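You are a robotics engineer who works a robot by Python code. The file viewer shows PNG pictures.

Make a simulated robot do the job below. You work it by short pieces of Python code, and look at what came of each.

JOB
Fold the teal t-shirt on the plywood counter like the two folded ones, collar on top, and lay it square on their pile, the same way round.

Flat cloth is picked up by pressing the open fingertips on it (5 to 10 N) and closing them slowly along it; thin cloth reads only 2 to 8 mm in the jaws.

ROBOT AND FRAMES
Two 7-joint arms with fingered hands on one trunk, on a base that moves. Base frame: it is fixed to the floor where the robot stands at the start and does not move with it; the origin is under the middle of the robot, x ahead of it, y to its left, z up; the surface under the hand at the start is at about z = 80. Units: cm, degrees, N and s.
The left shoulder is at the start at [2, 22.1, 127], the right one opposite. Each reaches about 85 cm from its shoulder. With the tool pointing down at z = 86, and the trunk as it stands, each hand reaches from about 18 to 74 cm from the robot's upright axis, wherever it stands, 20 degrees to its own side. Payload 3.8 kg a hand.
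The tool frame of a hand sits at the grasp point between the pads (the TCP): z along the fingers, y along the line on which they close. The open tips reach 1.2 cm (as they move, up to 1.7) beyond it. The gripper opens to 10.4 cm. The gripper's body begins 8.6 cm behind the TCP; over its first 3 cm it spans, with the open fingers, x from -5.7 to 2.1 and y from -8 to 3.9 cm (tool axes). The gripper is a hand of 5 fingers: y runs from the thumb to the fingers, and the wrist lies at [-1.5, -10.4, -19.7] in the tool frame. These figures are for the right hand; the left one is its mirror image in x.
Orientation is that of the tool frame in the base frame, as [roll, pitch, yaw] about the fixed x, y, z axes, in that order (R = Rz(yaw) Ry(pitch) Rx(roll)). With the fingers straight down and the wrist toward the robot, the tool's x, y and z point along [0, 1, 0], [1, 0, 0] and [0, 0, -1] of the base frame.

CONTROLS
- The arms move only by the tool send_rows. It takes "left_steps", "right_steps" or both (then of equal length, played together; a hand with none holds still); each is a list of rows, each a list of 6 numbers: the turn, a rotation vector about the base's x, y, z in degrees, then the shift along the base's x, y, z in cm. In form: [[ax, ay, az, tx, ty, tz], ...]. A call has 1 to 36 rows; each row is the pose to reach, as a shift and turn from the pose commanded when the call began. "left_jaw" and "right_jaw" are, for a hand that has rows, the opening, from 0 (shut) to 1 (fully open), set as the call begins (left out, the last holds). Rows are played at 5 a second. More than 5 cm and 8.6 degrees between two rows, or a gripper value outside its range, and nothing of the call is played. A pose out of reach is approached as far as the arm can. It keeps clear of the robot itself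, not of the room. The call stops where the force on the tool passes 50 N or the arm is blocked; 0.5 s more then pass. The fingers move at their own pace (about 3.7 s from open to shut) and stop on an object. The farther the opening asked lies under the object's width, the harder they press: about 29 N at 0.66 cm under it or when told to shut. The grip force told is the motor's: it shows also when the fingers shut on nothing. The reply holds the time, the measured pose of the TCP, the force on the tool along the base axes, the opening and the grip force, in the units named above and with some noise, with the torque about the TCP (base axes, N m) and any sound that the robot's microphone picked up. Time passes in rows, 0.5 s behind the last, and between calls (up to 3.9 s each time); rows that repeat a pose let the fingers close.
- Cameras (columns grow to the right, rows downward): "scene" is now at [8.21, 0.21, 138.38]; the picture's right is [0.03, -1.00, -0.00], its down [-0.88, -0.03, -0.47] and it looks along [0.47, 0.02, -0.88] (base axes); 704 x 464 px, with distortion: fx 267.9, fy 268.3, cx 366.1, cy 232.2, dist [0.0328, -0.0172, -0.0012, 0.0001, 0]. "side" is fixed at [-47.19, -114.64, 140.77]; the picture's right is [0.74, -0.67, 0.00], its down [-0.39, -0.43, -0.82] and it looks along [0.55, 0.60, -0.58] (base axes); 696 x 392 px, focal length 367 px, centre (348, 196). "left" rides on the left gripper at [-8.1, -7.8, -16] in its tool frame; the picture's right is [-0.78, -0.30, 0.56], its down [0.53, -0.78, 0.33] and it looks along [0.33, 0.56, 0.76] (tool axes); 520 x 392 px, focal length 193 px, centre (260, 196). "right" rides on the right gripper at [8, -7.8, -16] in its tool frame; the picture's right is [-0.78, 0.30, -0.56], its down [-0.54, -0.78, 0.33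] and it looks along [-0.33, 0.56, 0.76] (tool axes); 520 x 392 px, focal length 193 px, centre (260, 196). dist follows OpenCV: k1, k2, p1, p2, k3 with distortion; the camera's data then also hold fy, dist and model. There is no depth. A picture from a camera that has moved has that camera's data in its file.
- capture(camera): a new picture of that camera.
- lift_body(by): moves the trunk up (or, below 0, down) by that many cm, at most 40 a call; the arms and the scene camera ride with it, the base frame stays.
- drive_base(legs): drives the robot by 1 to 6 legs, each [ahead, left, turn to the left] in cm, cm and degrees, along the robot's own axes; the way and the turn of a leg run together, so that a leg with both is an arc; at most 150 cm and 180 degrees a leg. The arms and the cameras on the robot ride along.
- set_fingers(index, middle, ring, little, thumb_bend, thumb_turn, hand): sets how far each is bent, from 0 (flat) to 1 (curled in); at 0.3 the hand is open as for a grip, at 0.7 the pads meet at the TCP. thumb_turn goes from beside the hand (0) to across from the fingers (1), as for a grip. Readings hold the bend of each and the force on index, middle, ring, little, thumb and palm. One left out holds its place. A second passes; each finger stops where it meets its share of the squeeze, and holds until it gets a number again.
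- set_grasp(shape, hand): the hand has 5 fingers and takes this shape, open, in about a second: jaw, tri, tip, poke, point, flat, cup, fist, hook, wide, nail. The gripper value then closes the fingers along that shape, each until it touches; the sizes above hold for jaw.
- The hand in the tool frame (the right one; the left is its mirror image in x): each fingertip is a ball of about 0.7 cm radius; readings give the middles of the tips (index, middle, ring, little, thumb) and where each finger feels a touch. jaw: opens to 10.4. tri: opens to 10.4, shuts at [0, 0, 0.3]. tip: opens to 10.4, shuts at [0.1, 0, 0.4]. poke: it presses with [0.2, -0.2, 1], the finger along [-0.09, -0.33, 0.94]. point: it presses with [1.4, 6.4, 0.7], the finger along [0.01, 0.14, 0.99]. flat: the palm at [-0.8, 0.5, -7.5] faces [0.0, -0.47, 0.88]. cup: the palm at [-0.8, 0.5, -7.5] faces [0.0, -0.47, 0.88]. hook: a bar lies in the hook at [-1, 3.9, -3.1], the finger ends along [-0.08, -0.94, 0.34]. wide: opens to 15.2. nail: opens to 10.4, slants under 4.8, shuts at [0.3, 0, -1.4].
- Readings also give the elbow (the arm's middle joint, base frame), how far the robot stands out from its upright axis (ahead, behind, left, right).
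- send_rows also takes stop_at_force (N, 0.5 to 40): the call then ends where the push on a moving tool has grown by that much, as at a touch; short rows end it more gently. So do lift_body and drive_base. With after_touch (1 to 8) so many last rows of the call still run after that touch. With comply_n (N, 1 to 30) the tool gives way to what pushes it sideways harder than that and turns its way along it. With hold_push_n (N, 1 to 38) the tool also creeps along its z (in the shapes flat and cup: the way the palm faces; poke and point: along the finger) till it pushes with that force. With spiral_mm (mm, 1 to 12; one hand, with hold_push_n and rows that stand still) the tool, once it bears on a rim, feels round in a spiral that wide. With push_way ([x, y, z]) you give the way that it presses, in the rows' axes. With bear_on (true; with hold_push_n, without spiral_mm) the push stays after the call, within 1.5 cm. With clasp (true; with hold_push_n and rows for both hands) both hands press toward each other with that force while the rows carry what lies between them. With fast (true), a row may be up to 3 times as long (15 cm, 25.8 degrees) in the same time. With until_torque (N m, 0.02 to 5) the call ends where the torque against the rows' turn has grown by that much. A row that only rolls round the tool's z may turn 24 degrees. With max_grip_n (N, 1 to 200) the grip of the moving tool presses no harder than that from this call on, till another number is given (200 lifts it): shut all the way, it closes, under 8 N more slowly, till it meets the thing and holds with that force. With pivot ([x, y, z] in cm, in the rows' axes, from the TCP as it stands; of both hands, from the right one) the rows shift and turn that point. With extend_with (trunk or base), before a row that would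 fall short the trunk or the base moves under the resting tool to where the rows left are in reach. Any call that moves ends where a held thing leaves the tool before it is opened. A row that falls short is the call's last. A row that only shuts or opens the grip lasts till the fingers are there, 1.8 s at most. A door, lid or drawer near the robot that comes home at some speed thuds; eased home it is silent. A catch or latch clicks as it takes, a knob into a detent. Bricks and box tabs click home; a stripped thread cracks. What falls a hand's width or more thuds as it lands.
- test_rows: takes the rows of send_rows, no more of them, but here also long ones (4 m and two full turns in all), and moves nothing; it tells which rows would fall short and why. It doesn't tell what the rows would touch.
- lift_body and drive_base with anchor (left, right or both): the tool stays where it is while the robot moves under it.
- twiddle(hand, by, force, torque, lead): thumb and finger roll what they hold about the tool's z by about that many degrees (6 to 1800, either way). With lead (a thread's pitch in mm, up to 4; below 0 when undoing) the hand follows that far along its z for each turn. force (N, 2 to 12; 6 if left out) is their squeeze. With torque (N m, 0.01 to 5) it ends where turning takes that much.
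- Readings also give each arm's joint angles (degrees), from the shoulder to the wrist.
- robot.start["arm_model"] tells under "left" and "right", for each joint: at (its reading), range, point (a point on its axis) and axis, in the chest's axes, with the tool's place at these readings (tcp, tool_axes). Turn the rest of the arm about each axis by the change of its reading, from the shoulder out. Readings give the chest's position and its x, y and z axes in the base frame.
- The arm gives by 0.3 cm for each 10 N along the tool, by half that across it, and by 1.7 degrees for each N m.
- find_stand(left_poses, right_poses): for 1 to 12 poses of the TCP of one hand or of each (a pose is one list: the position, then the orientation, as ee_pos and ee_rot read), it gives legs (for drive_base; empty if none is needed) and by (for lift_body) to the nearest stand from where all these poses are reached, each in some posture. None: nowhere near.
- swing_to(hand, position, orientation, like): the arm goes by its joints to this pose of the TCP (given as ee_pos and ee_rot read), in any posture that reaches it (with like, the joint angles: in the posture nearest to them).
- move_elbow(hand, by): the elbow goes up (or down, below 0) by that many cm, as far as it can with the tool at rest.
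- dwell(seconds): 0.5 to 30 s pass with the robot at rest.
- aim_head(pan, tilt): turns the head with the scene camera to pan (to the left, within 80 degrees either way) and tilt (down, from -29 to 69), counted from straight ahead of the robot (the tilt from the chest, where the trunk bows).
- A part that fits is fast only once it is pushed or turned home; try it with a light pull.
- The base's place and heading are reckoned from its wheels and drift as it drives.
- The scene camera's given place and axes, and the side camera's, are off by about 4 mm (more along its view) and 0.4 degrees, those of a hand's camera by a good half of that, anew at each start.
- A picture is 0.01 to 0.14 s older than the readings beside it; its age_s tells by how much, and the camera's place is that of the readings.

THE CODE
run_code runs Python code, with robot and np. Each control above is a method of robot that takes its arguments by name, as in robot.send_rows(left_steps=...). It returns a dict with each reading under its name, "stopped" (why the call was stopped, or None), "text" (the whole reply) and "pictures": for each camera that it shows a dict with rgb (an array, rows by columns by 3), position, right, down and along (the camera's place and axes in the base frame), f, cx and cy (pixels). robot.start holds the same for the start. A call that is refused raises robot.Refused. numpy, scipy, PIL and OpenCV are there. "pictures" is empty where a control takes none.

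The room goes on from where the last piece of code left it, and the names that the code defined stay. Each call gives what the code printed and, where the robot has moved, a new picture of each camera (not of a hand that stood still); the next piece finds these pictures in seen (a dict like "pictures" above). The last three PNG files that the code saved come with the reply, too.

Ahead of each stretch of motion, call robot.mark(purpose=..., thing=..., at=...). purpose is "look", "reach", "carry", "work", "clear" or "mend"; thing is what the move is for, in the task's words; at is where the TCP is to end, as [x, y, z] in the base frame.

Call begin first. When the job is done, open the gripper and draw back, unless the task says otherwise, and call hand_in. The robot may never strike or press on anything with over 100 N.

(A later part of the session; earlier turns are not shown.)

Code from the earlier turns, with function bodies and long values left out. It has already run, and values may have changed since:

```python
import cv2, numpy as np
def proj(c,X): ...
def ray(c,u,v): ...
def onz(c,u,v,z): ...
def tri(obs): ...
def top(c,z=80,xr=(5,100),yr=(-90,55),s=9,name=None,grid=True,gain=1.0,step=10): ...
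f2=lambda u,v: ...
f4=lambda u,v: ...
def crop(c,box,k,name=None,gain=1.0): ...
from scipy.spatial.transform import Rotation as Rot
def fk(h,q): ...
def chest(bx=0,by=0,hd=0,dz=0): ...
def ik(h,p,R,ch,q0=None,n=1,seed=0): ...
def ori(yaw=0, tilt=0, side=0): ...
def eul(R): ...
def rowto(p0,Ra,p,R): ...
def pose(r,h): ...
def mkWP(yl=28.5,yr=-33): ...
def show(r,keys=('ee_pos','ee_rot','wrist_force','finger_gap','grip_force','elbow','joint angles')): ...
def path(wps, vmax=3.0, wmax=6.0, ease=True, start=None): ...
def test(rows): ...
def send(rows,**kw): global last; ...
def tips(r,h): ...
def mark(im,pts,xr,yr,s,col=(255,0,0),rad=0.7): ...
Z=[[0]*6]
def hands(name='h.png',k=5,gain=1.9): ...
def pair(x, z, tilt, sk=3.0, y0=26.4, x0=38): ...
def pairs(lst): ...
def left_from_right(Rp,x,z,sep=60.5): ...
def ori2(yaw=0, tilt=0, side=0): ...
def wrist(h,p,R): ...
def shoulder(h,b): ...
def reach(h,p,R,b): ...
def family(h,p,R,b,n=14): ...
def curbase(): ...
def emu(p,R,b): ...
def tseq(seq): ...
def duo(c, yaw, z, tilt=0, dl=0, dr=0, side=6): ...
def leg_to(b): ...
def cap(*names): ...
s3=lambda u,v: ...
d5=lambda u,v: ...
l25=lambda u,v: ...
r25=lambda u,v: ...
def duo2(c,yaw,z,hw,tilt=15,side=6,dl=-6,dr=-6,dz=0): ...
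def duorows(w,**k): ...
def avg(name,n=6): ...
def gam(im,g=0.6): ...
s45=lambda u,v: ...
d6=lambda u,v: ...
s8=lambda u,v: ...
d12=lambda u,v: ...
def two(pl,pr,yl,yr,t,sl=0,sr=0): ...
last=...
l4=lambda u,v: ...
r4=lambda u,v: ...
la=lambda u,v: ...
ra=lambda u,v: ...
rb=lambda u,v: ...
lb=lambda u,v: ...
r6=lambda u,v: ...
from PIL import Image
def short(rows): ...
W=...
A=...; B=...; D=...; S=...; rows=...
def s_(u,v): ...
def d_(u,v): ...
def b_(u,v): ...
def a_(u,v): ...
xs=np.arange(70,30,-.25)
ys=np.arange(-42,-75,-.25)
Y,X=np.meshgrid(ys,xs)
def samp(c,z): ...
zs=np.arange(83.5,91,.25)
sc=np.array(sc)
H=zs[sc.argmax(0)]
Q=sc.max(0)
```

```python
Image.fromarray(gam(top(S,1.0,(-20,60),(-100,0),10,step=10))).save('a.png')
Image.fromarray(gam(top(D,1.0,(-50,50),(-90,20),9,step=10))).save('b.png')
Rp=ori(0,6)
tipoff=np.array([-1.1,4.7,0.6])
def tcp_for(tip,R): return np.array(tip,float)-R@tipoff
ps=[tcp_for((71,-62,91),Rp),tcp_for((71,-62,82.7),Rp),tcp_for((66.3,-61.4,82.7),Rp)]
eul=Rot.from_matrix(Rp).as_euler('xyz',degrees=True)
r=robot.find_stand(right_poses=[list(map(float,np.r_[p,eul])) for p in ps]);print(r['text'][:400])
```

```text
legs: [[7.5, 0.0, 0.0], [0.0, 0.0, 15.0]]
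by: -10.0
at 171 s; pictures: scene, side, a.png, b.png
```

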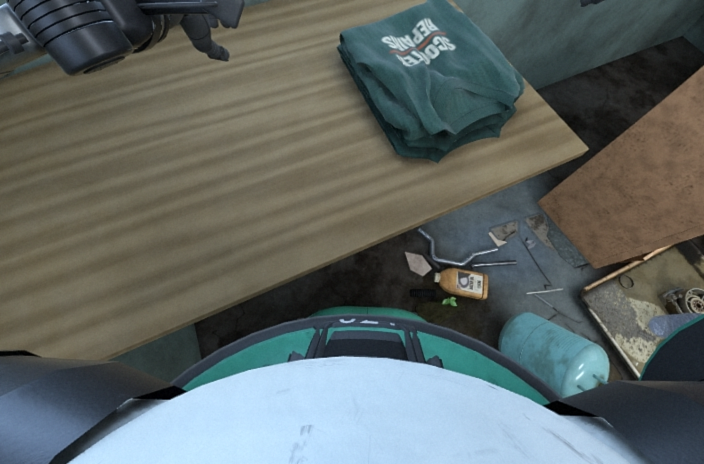

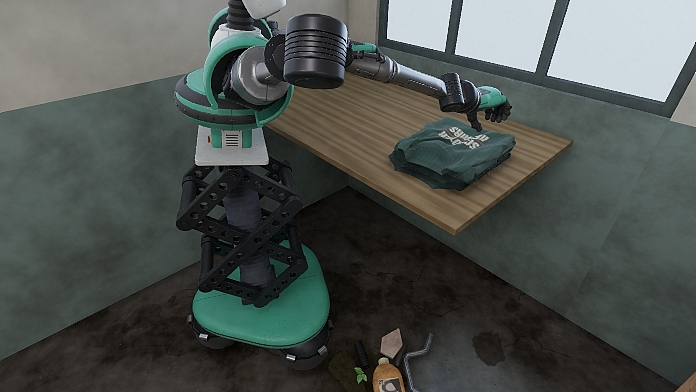

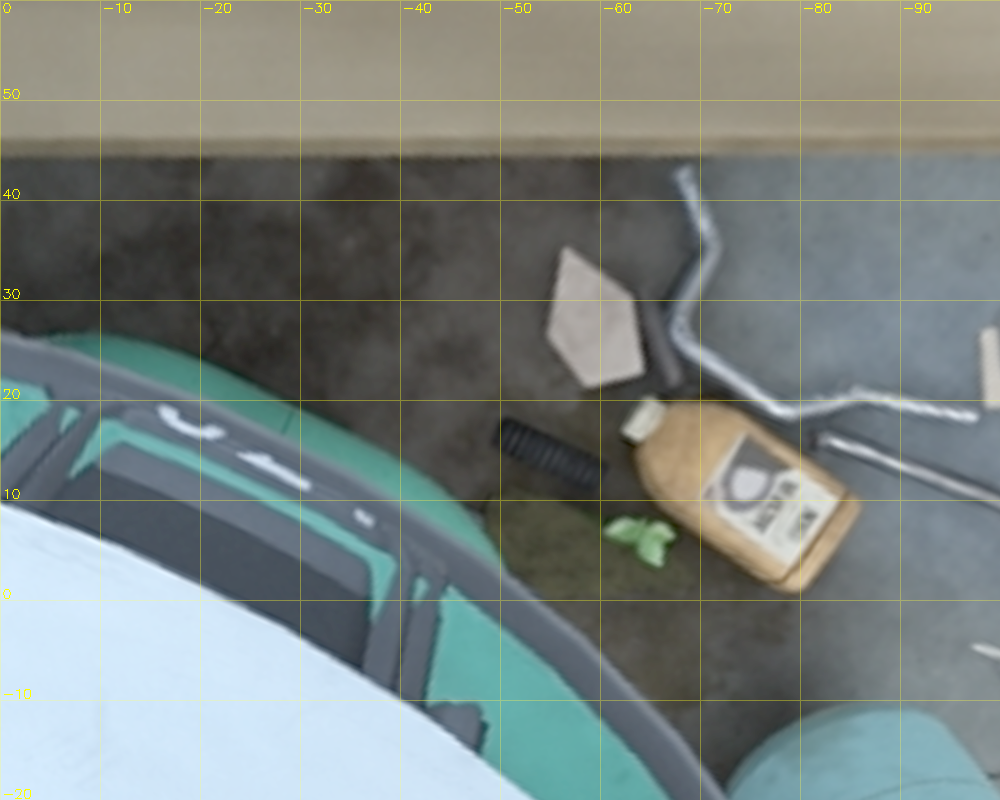

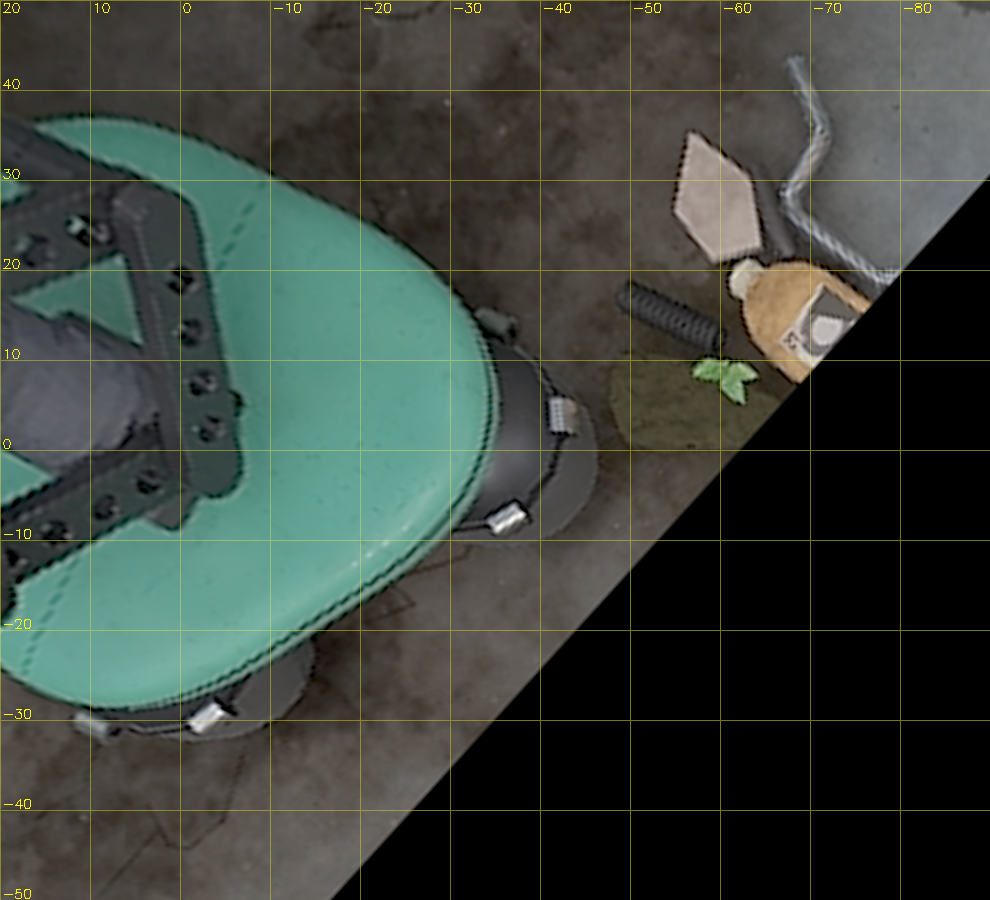

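```python
cb=curbase();print(cb)
for b in ((0,-17.5,-12),(0,-17.5,-5),(0,-17,0),(1,-18,-8)):
  for dz in (0,-5):
    for yaw,tilt in ((0,6),(-10,8)):
        bb=(b[0],b[1],b[2],cb[3]+dz)
        Rp=ori(yaw,tilt)
        ps=[tcp_for((71,-62,91),Rp),tcp_for((71,-62,82.7),Rp),tcp_for((66.3,-61.4,82.7),Rp)]
        rows={'right_steps':[rowto(*pose(last,'right'),*emu(p,Rp,bb)) for p in ps]}
        print(b,dz,yaw,tilt,short(rows))
```

```text
(-4.37, -18.62, -26.0, -12.349999999999994)
(0, -17.5, -12) 0 0 6 right hand would fall short: row 1, 2, 3 (row 1: joint 2, 7 at its end (1 is at the shoulder); short by 1.1 cm and 2.0 degrees; another posture of the
(0, -17.5, -12) 0 -10 8 right hand would fall short: row 2 (row 2: joint 1, 2 at its end (1 is at the shoulder); short by 6.8 cm and 0.0 degrees; another posture of the arm r
(0, -17.5, -12) -5 0 6 right hand would fall short: row 1, 2, 3 (row 1: joint 2, 7 at its end (1 is at the shoulder); short by 1.2 cm and 2.0 degrees; another posture of the
(0, -17.5, -12) -5 -10 8 right hand would fall short: row 2 (row 2: joint 1, 2 at its end (1 is at the shoulder); short by 1.9 cm and 0.0 degrees; another posture of the arm r
(0, -17.5, -5) 0 0 6 every row is in reach
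(0, -17.5, -5) 0 -10 8 every row is in reach
(0, -17.5, -5) -5 0 6 every row is in reach
(0, -17.5, -5) -5 -10 8 every row is in reach
(0, -17, 0) 0 0 6 every row is in reach
(0, -17, 0) 0 -10 8 every row is in reach
(0, -17, 0) -5 0 6 every row is in reach
(0, -17, 0) -5 -10 8 every row is in reach
(1, -18, -8) 0 0 6 every row is in reach
(1, -18, -8) 0 -10 8 every row is in reach
(1, -18, -8) -5 0 6 every row is in reach
(1, -18, -8) -5 -10 8 every row is in reach
at 171 s; pictures: scene, side
```

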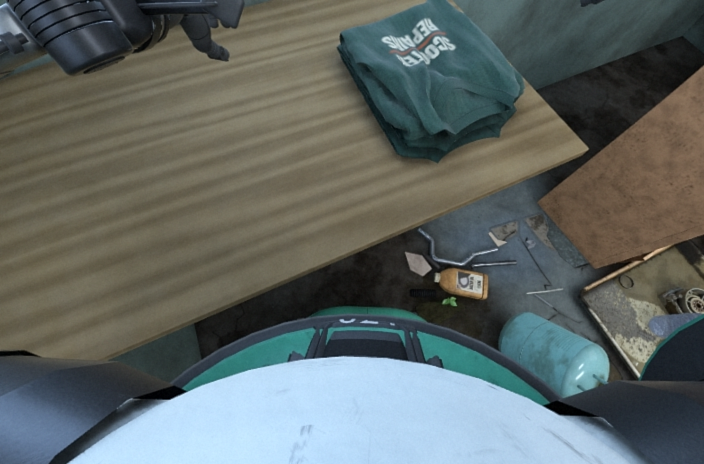

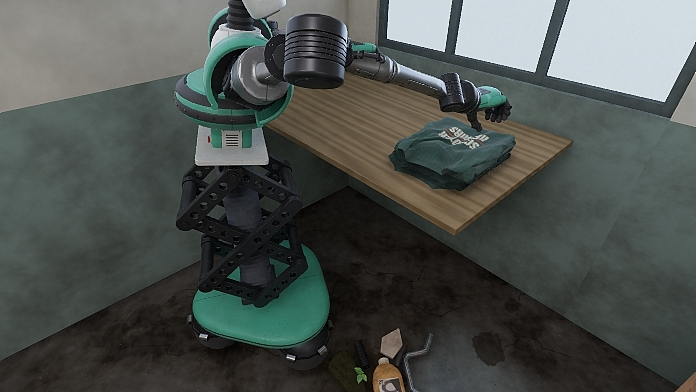

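```python
D0=D
leg=leg_to((-0.3,-17.3,-4,0));print(leg)
robot.mark(purpose='mend',thing='pile of folded shirts: reach behind it to ease it back into place',at=[59,-52,102])
last=robot.drive_base(legs=[leg],anchor='left');show(last)
last=robot.set_fingers(index=0.37,middle=0.37,ring=0.37,little=0.3,thumb_bend=0.0,thumb_turn=0.0,hand='right');show(last)
print(np.array(last['right_fingertips']))
```

```text
[3.6, 2.3, 22.0]
t 174.5 stopped: None | base [-0.3, -17.13, -4.2] out [66.0, 33.0, 44.0, 54.0] chest [0.93, -17.57, 114.73]
  left {'ee_pos': [49.88, -22.23, 100.02], 'ee_rot': [155.1, 0.2, 67.5], 'wrist_force': [0.2, 0.0, -0.1], 'finger_gap': 2.84, 'grip_force': 0.1, 'elbow': [30.98, 17.7, 105.2], 'joint angles': [75.1, 36.9, -69.5, 127.3, 22.4, -78.4, 65.2]}
  right {'ee_pos': [58.94, -52.17, 101.98], 'ee_rot': [151.1, -0.3, 107.9], 'wrist_force': [0.2, 0.0, 0.3], 'finger_gap': 2.48, 'grip_force': 0.0, 'elbow': [11.51, -65.49, 125.89], 'joint angles': [-21.9, 120.0, 14.9, 103.6, -17.8, 1.8, 129.8]}
t 175.8 stopped: None | base [-0.3, -17.13, -4.2] out [68.0, 33.0, 44.0, 55.0] chest [0.94, -17.59, 114.73]
  left {'ee_pos': [49.9, -22.23, 100.01], 'ee_rot': [155.1, 0.1, 67.6], 'wrist_force': [0.1, 0.0, -0.1], 'finger_gap': 2.84, 'grip_force': 0.1, 'elbow': [30.98, 17.7, 105.2], 'joint angles': [75.1, 36.9, -69.5, 127.3, 22.4, -78.4, 65.2]}
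  right {'ee_pos': [58.95, -52.18, 101.96], 'ee_rot': [151.1, -0.3, 107.9], 'wrist_force': [0.2, 0.2, 0.3], 'finger_gap': 12.04, 'grip_force': 0.2, 'elbow': [11.51, -65.49, 125.89], 'joint angles': [-21.9, 120.0, 14.9, 103.6, -17.8, 1.8, 129.8]}
[[ 0.62  4.99  0.41]
 [-1.11  4.98  0.4 ]
 [-2.8   4.93  0.  ]
 [-4.24  5.53 -1.8 ]
 [ 4.67 -7.82 -1.76]]
at 176 s; pictures: scene, right, side
```

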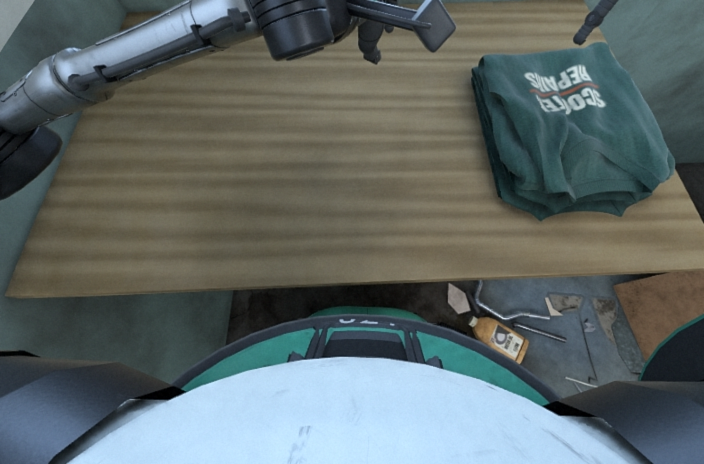

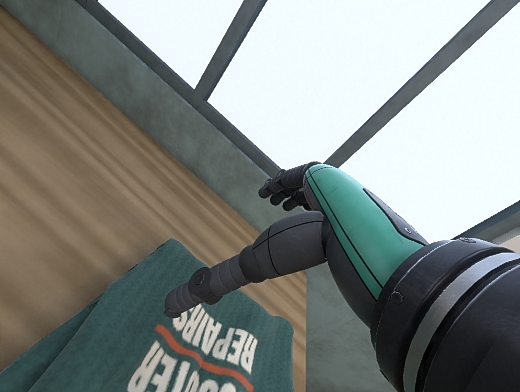

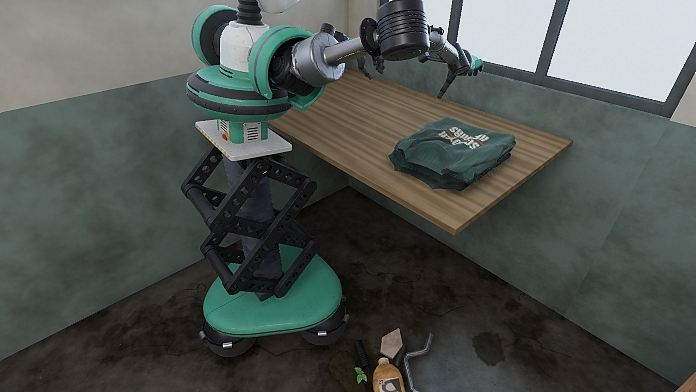

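```python
last=robot.set_grasp(shape='hook',hand='right');show(last)
print(np.array(last['right_fingertips']))
S=avg('scene');B=avg('right');A=avg('left')
Image.fromarray(gam(crop(S,(455,25,695,235),5))).save('a.png')
Image.fromarray(gam(top(S,85.5,(25,75),(-82,-35),20,step=5))).save('b.png')
Image.fromarray(gam(top(B,86.0,(45,80),(-82,-35),20,step=5))).save('c.png')
```

```text
t 177.4 stopped: None | base [-0.3, -17.13, -4.2] out [67.0, 33.0, 44.0, 55.0] chest [0.94, -17.6, 114.73]
  left {'ee_pos': [49.89, -22.24, 100.01], 'ee_rot': [155.1, 0.1, 67.6], 'wrist_force': [0.2, -0.1, -0.1], 'finger_gap': 2.84, 'grip_force': 0.0, 'elbow': [30.98, 17.7, 105.2], 'joint angles': [75.1, 36.9, -69.5, 127.3, 22.4, -78.4, 65.2]}
  right {'ee_pos': [58.95, -52.19, 101.96], 'ee_rot': [151.1, -0.3, 107.9], 'wrist_force': [-0.1, 0.0, 0.3], 'finger_gap': 4.0, 'grip_force': 0.1, 'elbow': [11.51, -65.49, 125.89], 'joint angles': [-21.9, 120.0, 14.9, 103.6, -17.8, 1.8, 129.8]}
[[ 0.82  3.24 -1.61]
 [-1.13  3.9  -0.89]
 [-2.84  3.39 -1.43]
 [-4.67  2.53 -2.81]
 [ 4.93  4.9  -4.12]]
at 177 s; pictures: scene, right, side, a.png, b.png, c.png
```

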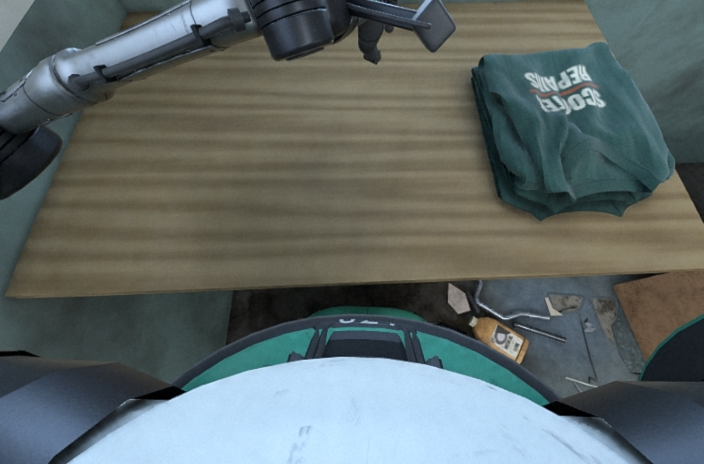

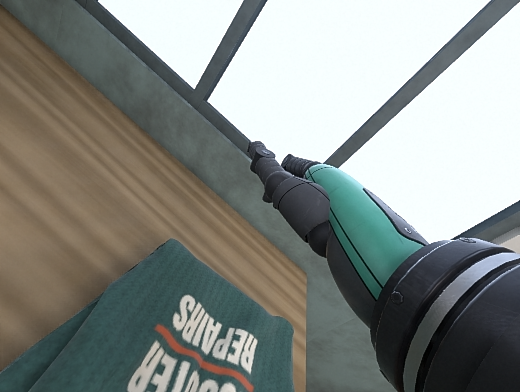

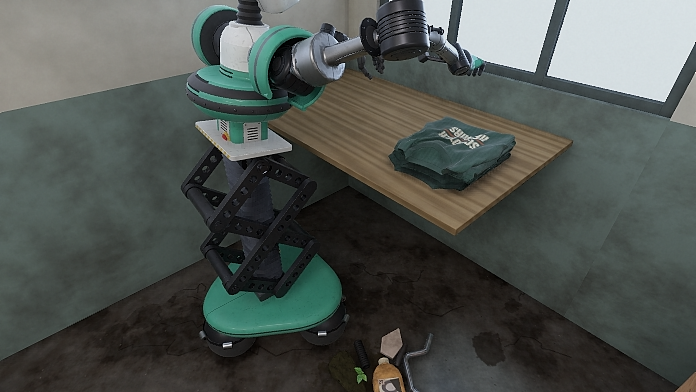

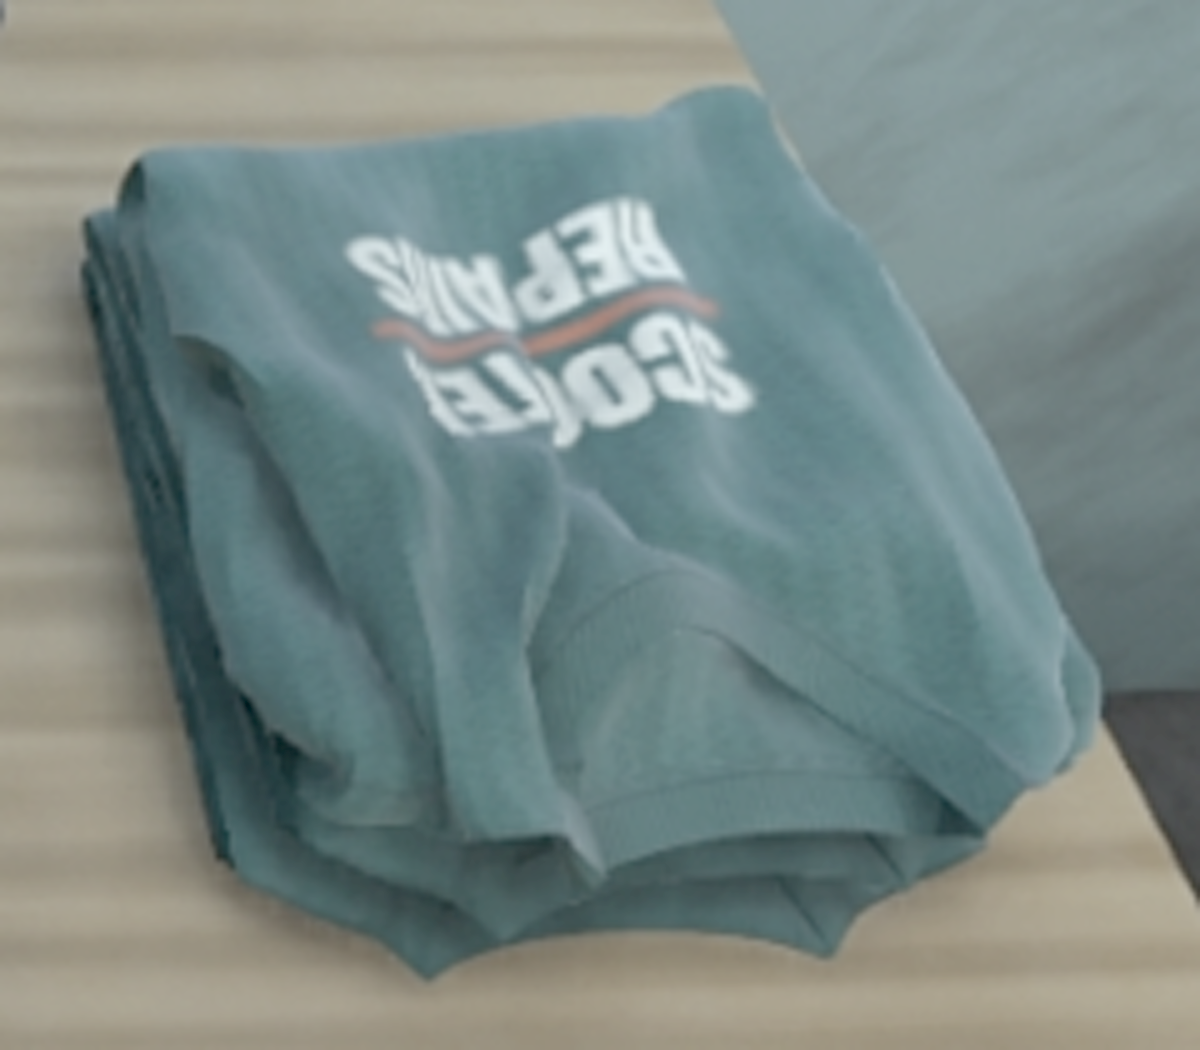

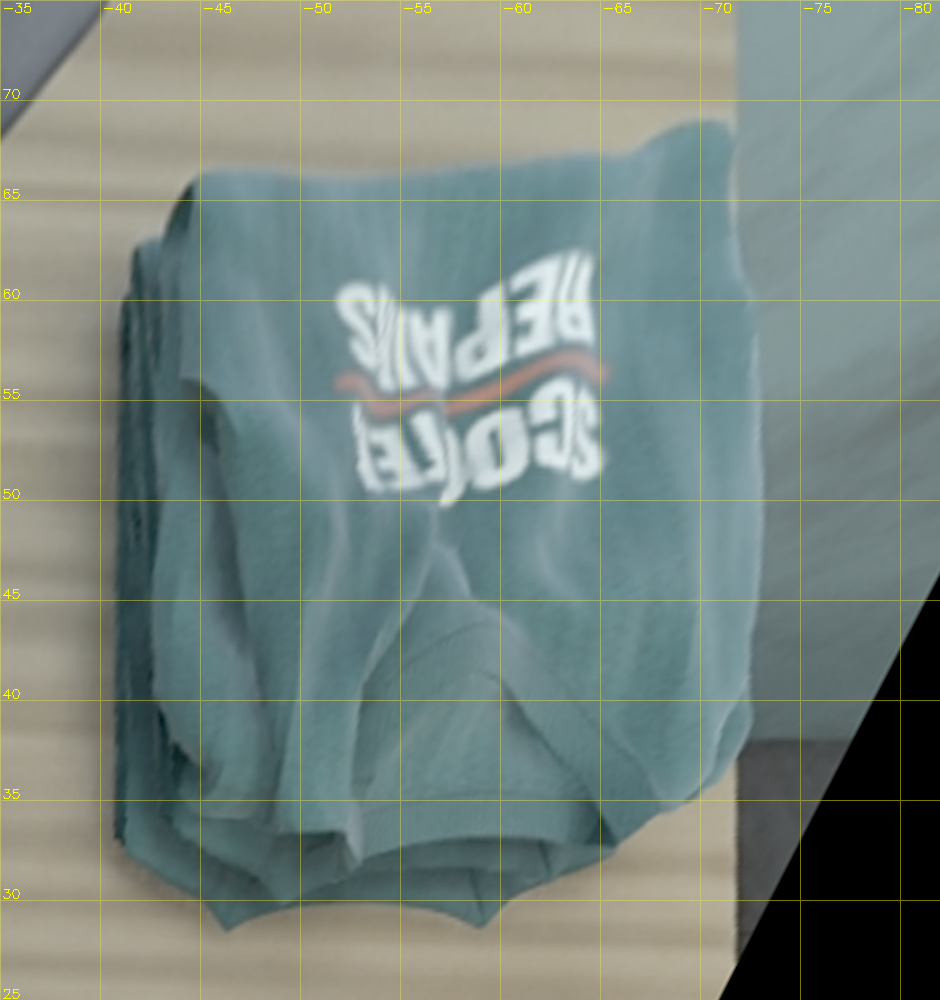

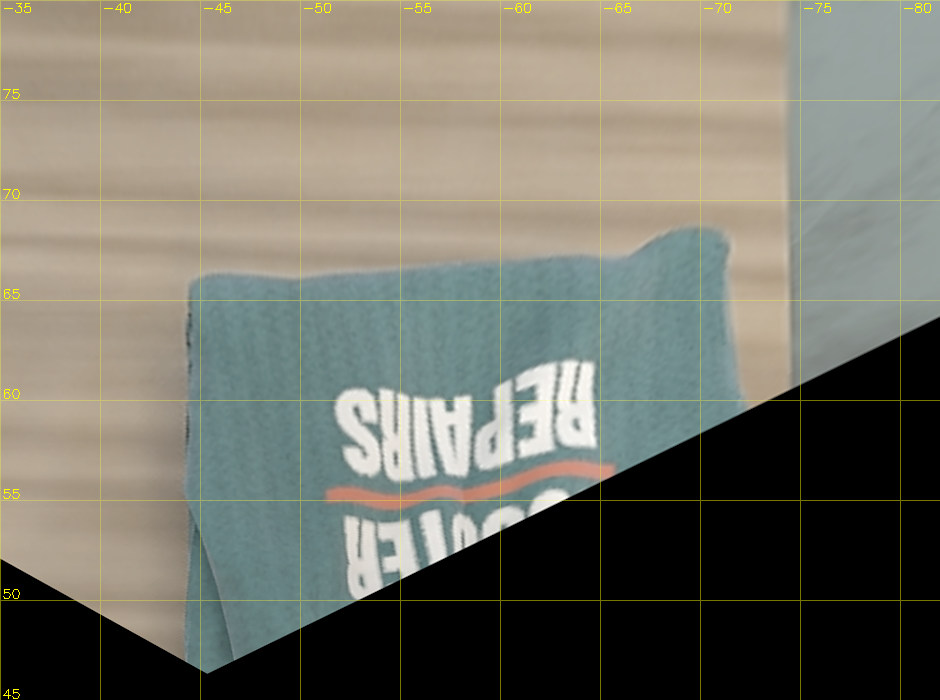

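```python
Rp=ori(0,5,2);tipoff=np.array([-1.1,4.35,0.5])
def plan(tipoff):
    f=lambda t:np.array(t,float)-Rp@tipoff
    return [(f((69.6,-59.5,94)),ori(4,11,1)),(f((70.5,-62.3,87.5)),Rp),(f((70.3,-62.5,82.75)),Rp)],[(f((66.6,-61.8,82.75)),Rp)]
w1,w2=plan(tipoff)
ok=test(path({'right':w1+w2},vmax=2.2,wmax=5))
if ok:
    robot.mark(purpose='mend',thing='pile of folded shirts: reach behind it to ease it back into place',at=[round(float(v),1) for v in w1[-1][0]])
    last=robot.set_fingers(index=0.42,middle=0.42,ring=0.42,little=0.25,hand='right')
    ft=np.array(last['right_fingertips']);print(ft)
    if ft[4][2]<-3.5:
        w1,w2=plan(ft[1])
        send(path({'right':w1},vmax=2.2,wmax=5))
        print(tips(last,'right'))
        B=avg('right');D=avg('side');S=avg('scene')
        Image.fromarray(gam(crop(B,(60,120,400,392),3))).save('a.png')
        Image.fromarray(gam(crop(D,(375,75,555,200),6))).save('b.png')
        Image.fromarray(gam(crop(S,(455,0,704,235),4))).save('c.png')
```

```text
15 rows: every row is in reach
[[ 0.59  2.42 -0.39]
 [-1.02  4.21  0.27]
 [-2.7   3.81 -0.24]
 [-4.48  2.78 -1.94]
 [ 4.98  4.81 -4.21]]
t 181.8 stopped: None | base [-0.3, -17.13, -4.2] out [76.0, 33.0, 44.0, 47.0] chest [0.98, -17.61, 114.57]
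  left {'ee_pos': [49.89, -22.24, 100.01], 'ee_rot': [155.1, 0.1, 67.6], 'wrist_force': [0.2, 0.1, 0.0], 'finger_gap': 2.84, 'grip_force': 0.2, 'elbow': [31.11, 17.71, 105.1], 'joint angles': [75.4, 36.9, -69.3, 127.4, 22.6, -78.6, 65.1]}
  right {'ee_pos': [66.06, -61.45, 82.72], 'ee_rot': [175.0, -2.1, 90.3], 'wrist_force': [0.2, -0.1, 0.3], 'finger_gap': 4.8, 'grip_force': 0.1, 'elbow': [26.42, -57.41, 118.4], 'joint angles': [-64.8, 145.6, 20.0, 56.9, -4.5, 15.4, 143.5]}
   ["right joints allow a turn about the tool's z of: [0.0, 0.0]"]
[[ 70.36298703 -60.87802569  82.74545657]
 [ 70.43226207 -62.526404    82.68026503]
 [ 70.4556585  -64.13999044  83.02420022]
 [ 71.55778904 -66.1955635   84.93260994]
 [ 70.45953769 -56.61928727  87.51258622]]
at 182 s; pictures: scene, right, side, a.png, b.png, c.png
```

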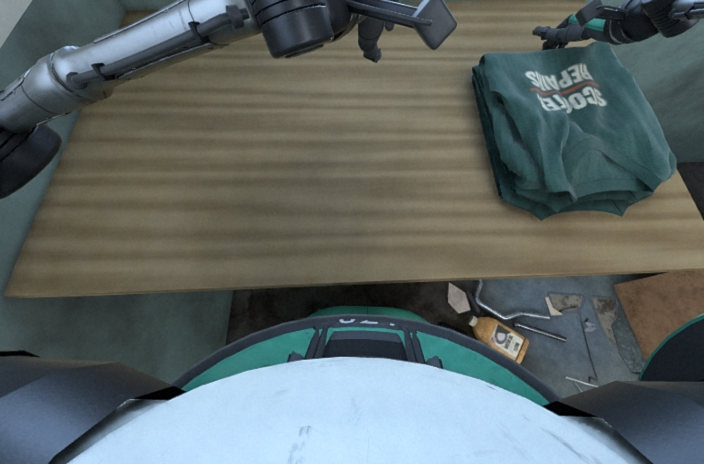

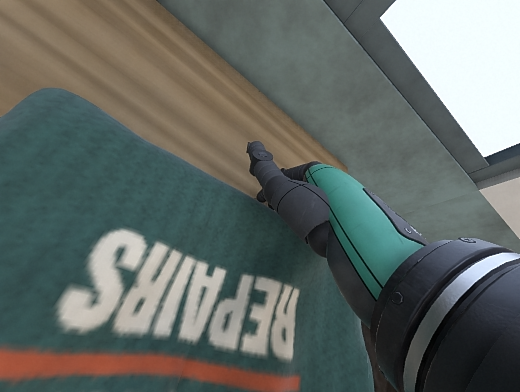

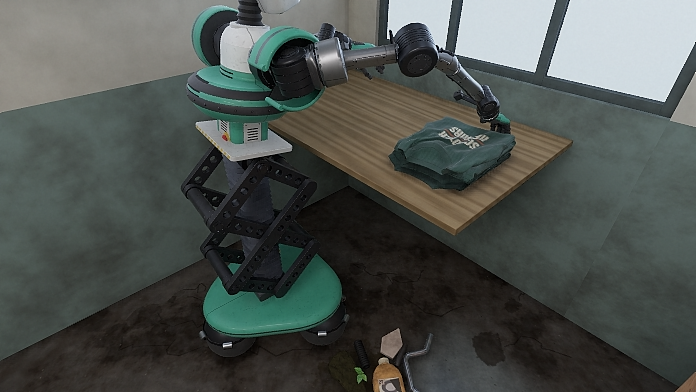

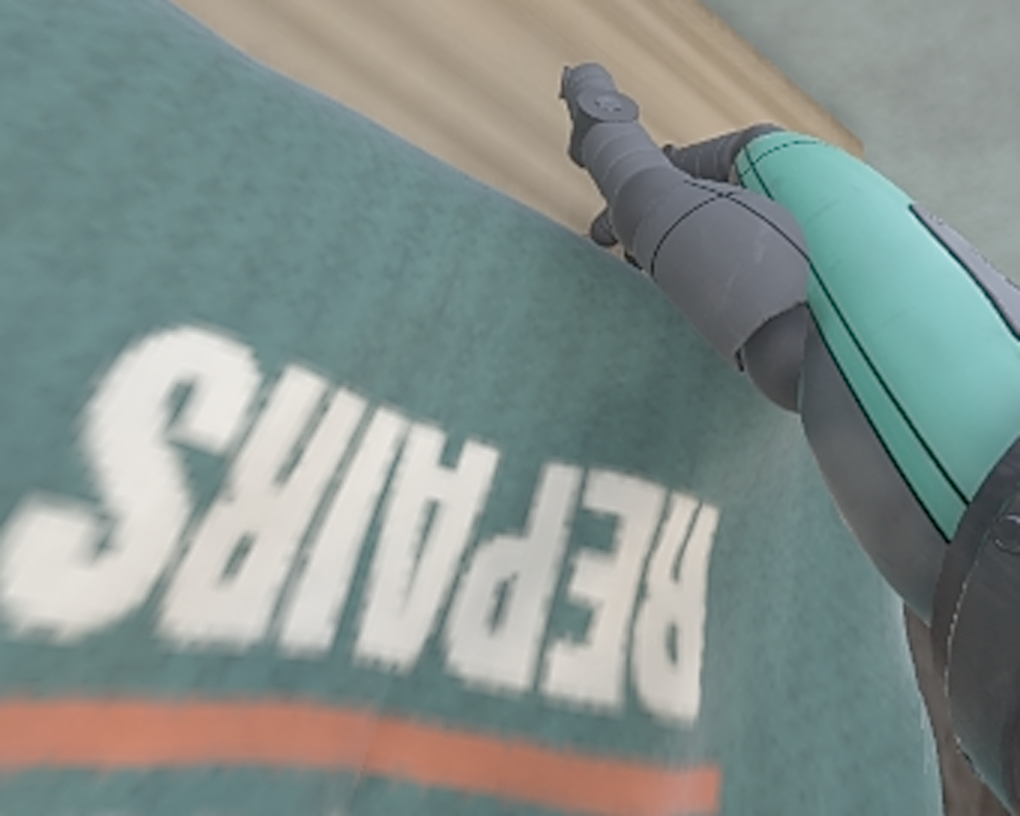

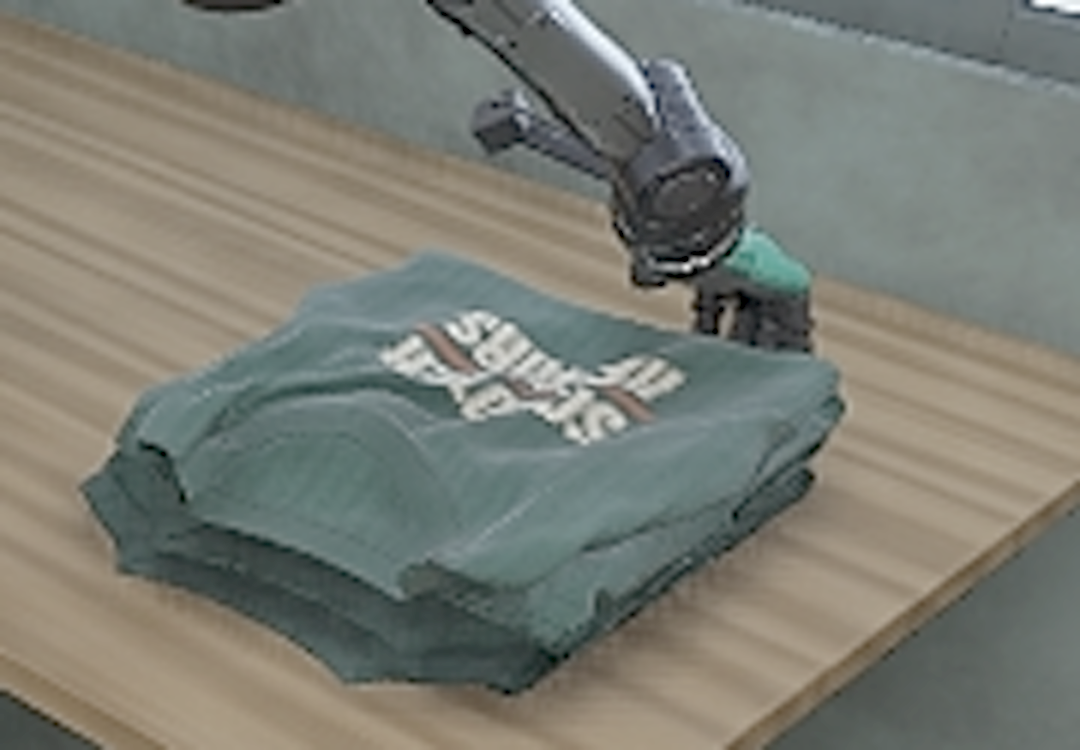

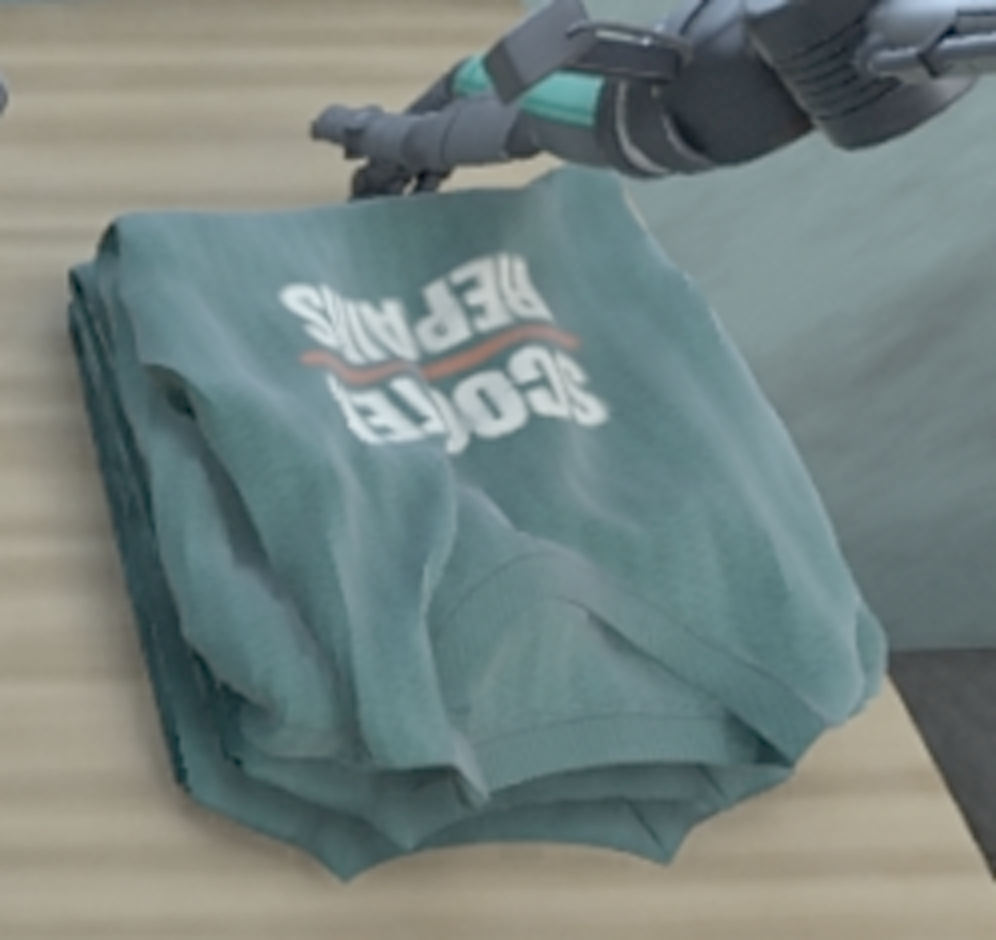

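```python
S1,D1=S,D
p,R=pose(last,'right')
tgt=p+np.array([-3.9,0.6,0.0])
rows=path({'right':[(tgt,R)]},vmax=0.45)
if test(rows):
    robot.mark(purpose='mend',thing='pile of folded shirts: ease the top one back into place',at=[round(float(v),1) for v in tgt])
    send(rows,stop_at_force=7)
    print(tips(last,'right'))
    B=avg('right');D=avg('side');S=avg('scene')
    Image.fromarray(gam(crop(B,(60,120,400,392),3))).save('a.png')
    Image.fromarray(gam(crop(D,(375,75,555,200),6))).save('b.png')
    Image.fromarray(gam(crop(S,(455,0,704,235),4))).save('c.png')
```

```text
11 rows: every row is in reach
t 184.5 stopped: None | base [-0.3, -17.13, -4.2] out [73.0, 33.0, 44.0, 47.0] chest [0.99, -17.61, 114.56]
  left {'ee_pos': [49.9, -22.24, 100.01], 'ee_rot': [155.1, 0.1, 67.6], 'wrist_force': [0.2, -0.1, 0.1], 'finger_gap': 2.84, 'grip_force': 0.1, 'elbow': [31.11, 17.71, 105.1], 'joint angles': [75.4, 36.9, -69.3, 127.4, 22.6, -78.6, 65.1]}
  right {'ee_pos': [62.1, -60.94, 82.67], 'ee_rot': [175.0, -2.1, 90.3], 'wrist_force': [0.8, 0.2, 0.3], 'finger_gap': 4.8, 'grip_force': 0.3, 'elbow': [24.11, -59.2, 121.39], 'joint angles': [-56.1, 141.4, 14.9, 72.0, -5.4, 8.2, 142.6]}
   ["right joints allow a turn about the tool's z of: [0.0, -20.0]"]
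[[ 66.46347155 -60.33755531  82.69182646]
 [ 66.531747   -61.98477045  82.86766945]
 [ 66.4956585  -63.62999044  82.97420022]
 [ 67.72463081 -65.77076956  85.0412009 ]
 [ 66.49953769 -56.10928727  87.46258622]]
at 184 s; pictures: scene, right, side, a.png, b.png, c.png
```

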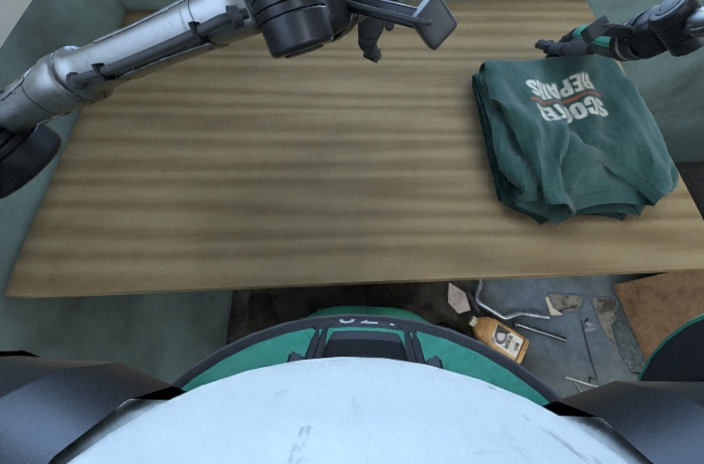

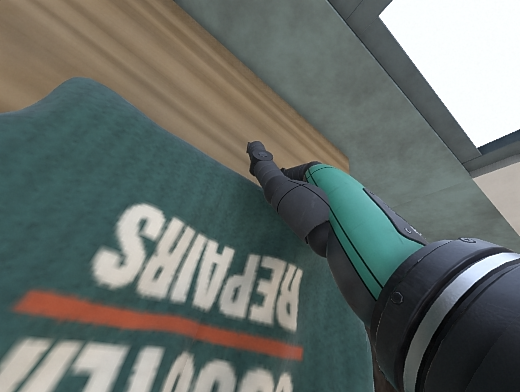

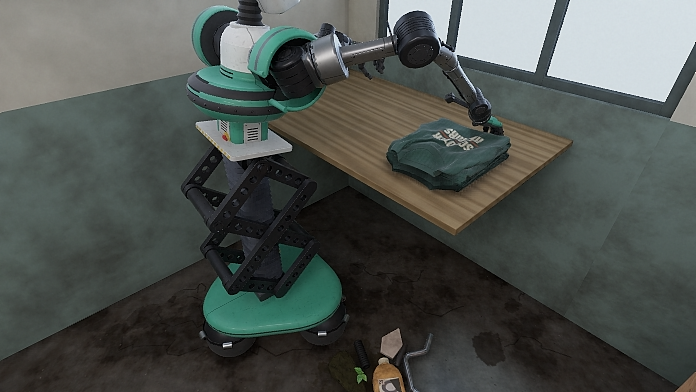

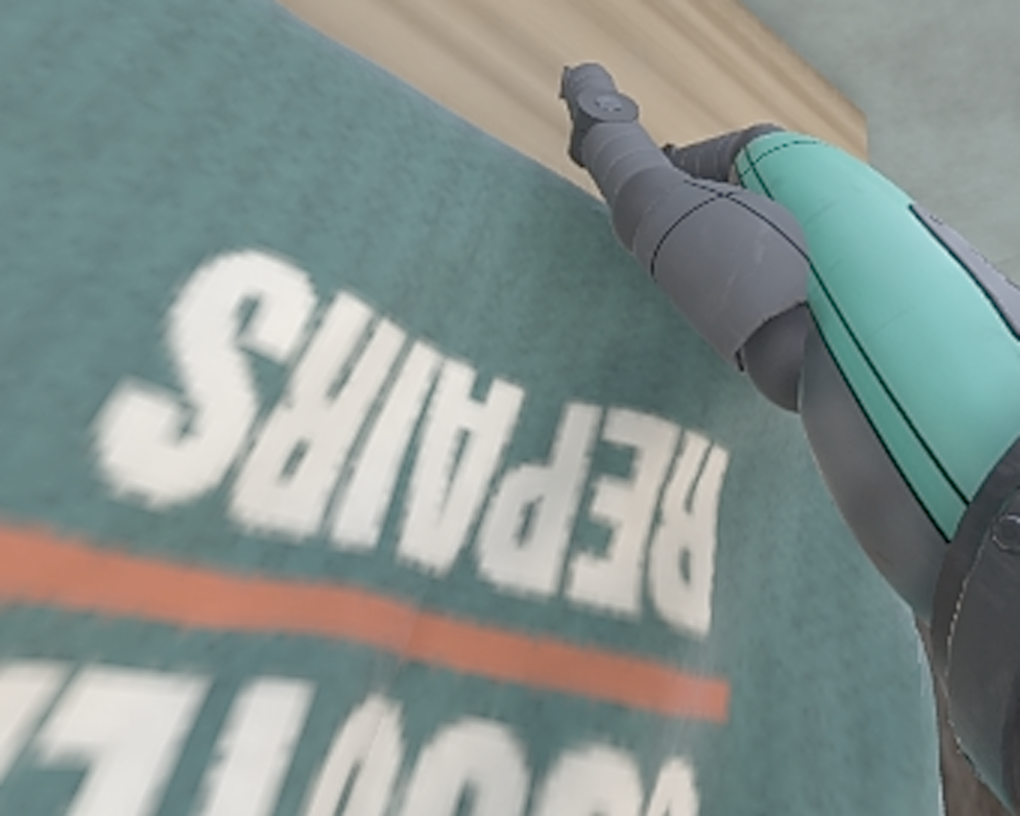

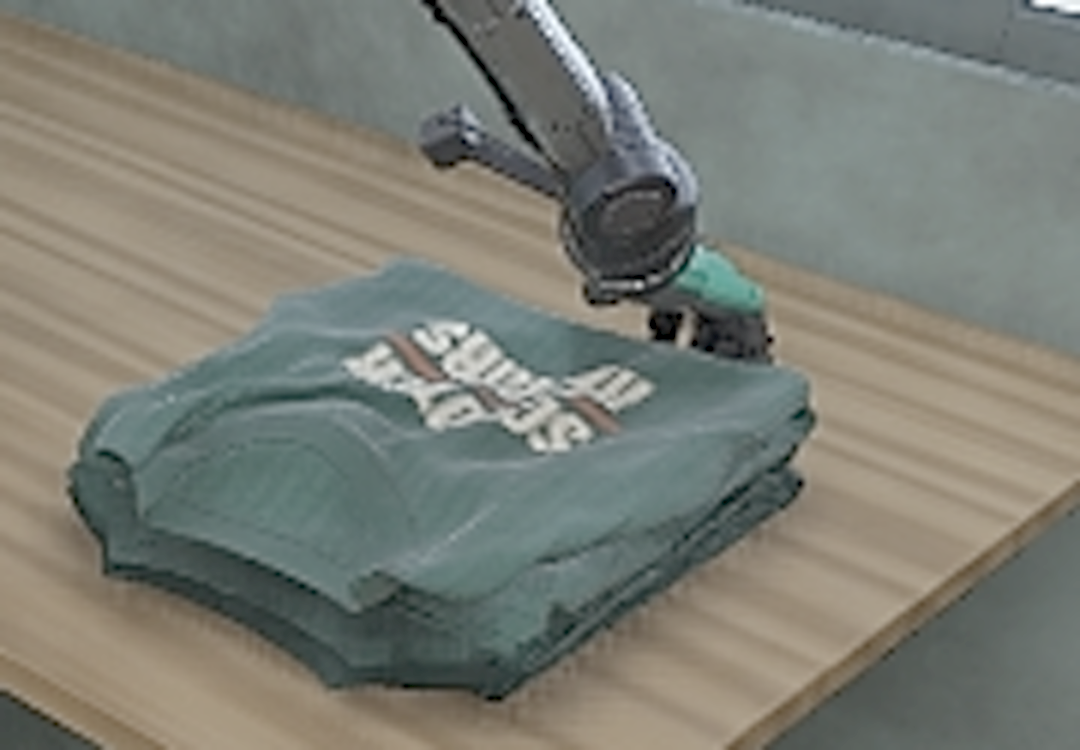

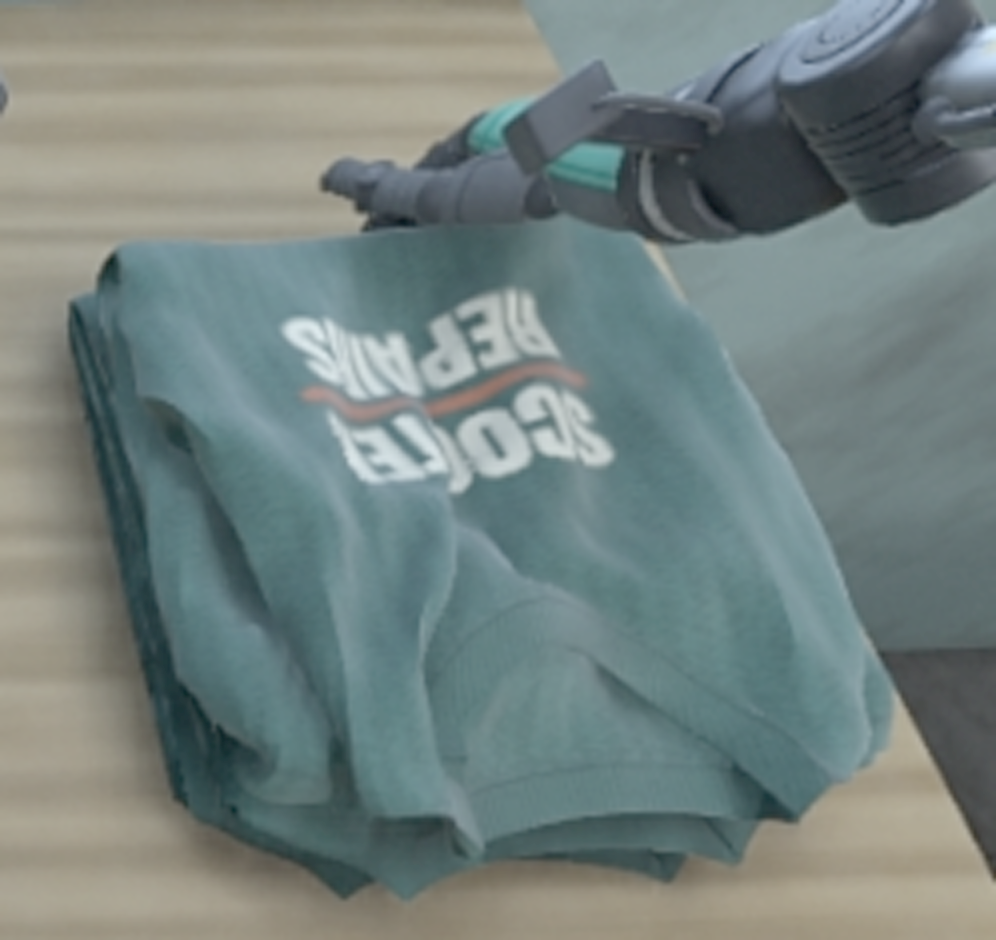

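```python
def q(u,v,z): return np.round(onz(S,455+u/4-.38,v/4-.38,z),2)
print('before topL',q(410,850,82),'lowL',q(345,881,80.1),'lowR',q(668,863,80.1))
print('now topL',q(410,898,82),'topR',q(737,863,82.1),'lowL',q(344,899,80.1),'lowR',q(668,881,80.1))
print('mine tipL',q(478,862,84.9),'tipR',q(795,822,84.7))
S0=robot.start['pictures']['scene']
Image.fromarray(np.hstack([gam(top(S0,82,(22,75),(-80,-38),16,step=5)),gam(top(S,82,(22,75),(-80,-38),16,step=5))])).save('a.png')
Image.fromarray(np.hstack([gam(crop(robot.start['pictures']['side'],(375,95,535,200),5)),gam(crop(D,(375,95,535,200),5))])).save('b.png')
```

```text
before topL [ 31.27 -51.98  82.  ] lowL [ 30.74 -50.17  80.1 ] lowR [ 30.92 -64.66  80.1 ]
now topL [ 29.04 -51.3   82.  ] topR [ 29.94 -65.5   82.1 ] lowL [ 29.88 -49.89  80.1 ] lowR [ 30.05 -64.32  80.1 ]
mine tipL [ 29.32 -52.2   84.9 ] tipR [ 30.55 -65.72  84.7 ]
at 184 s; pictures: a.png, b.png
```

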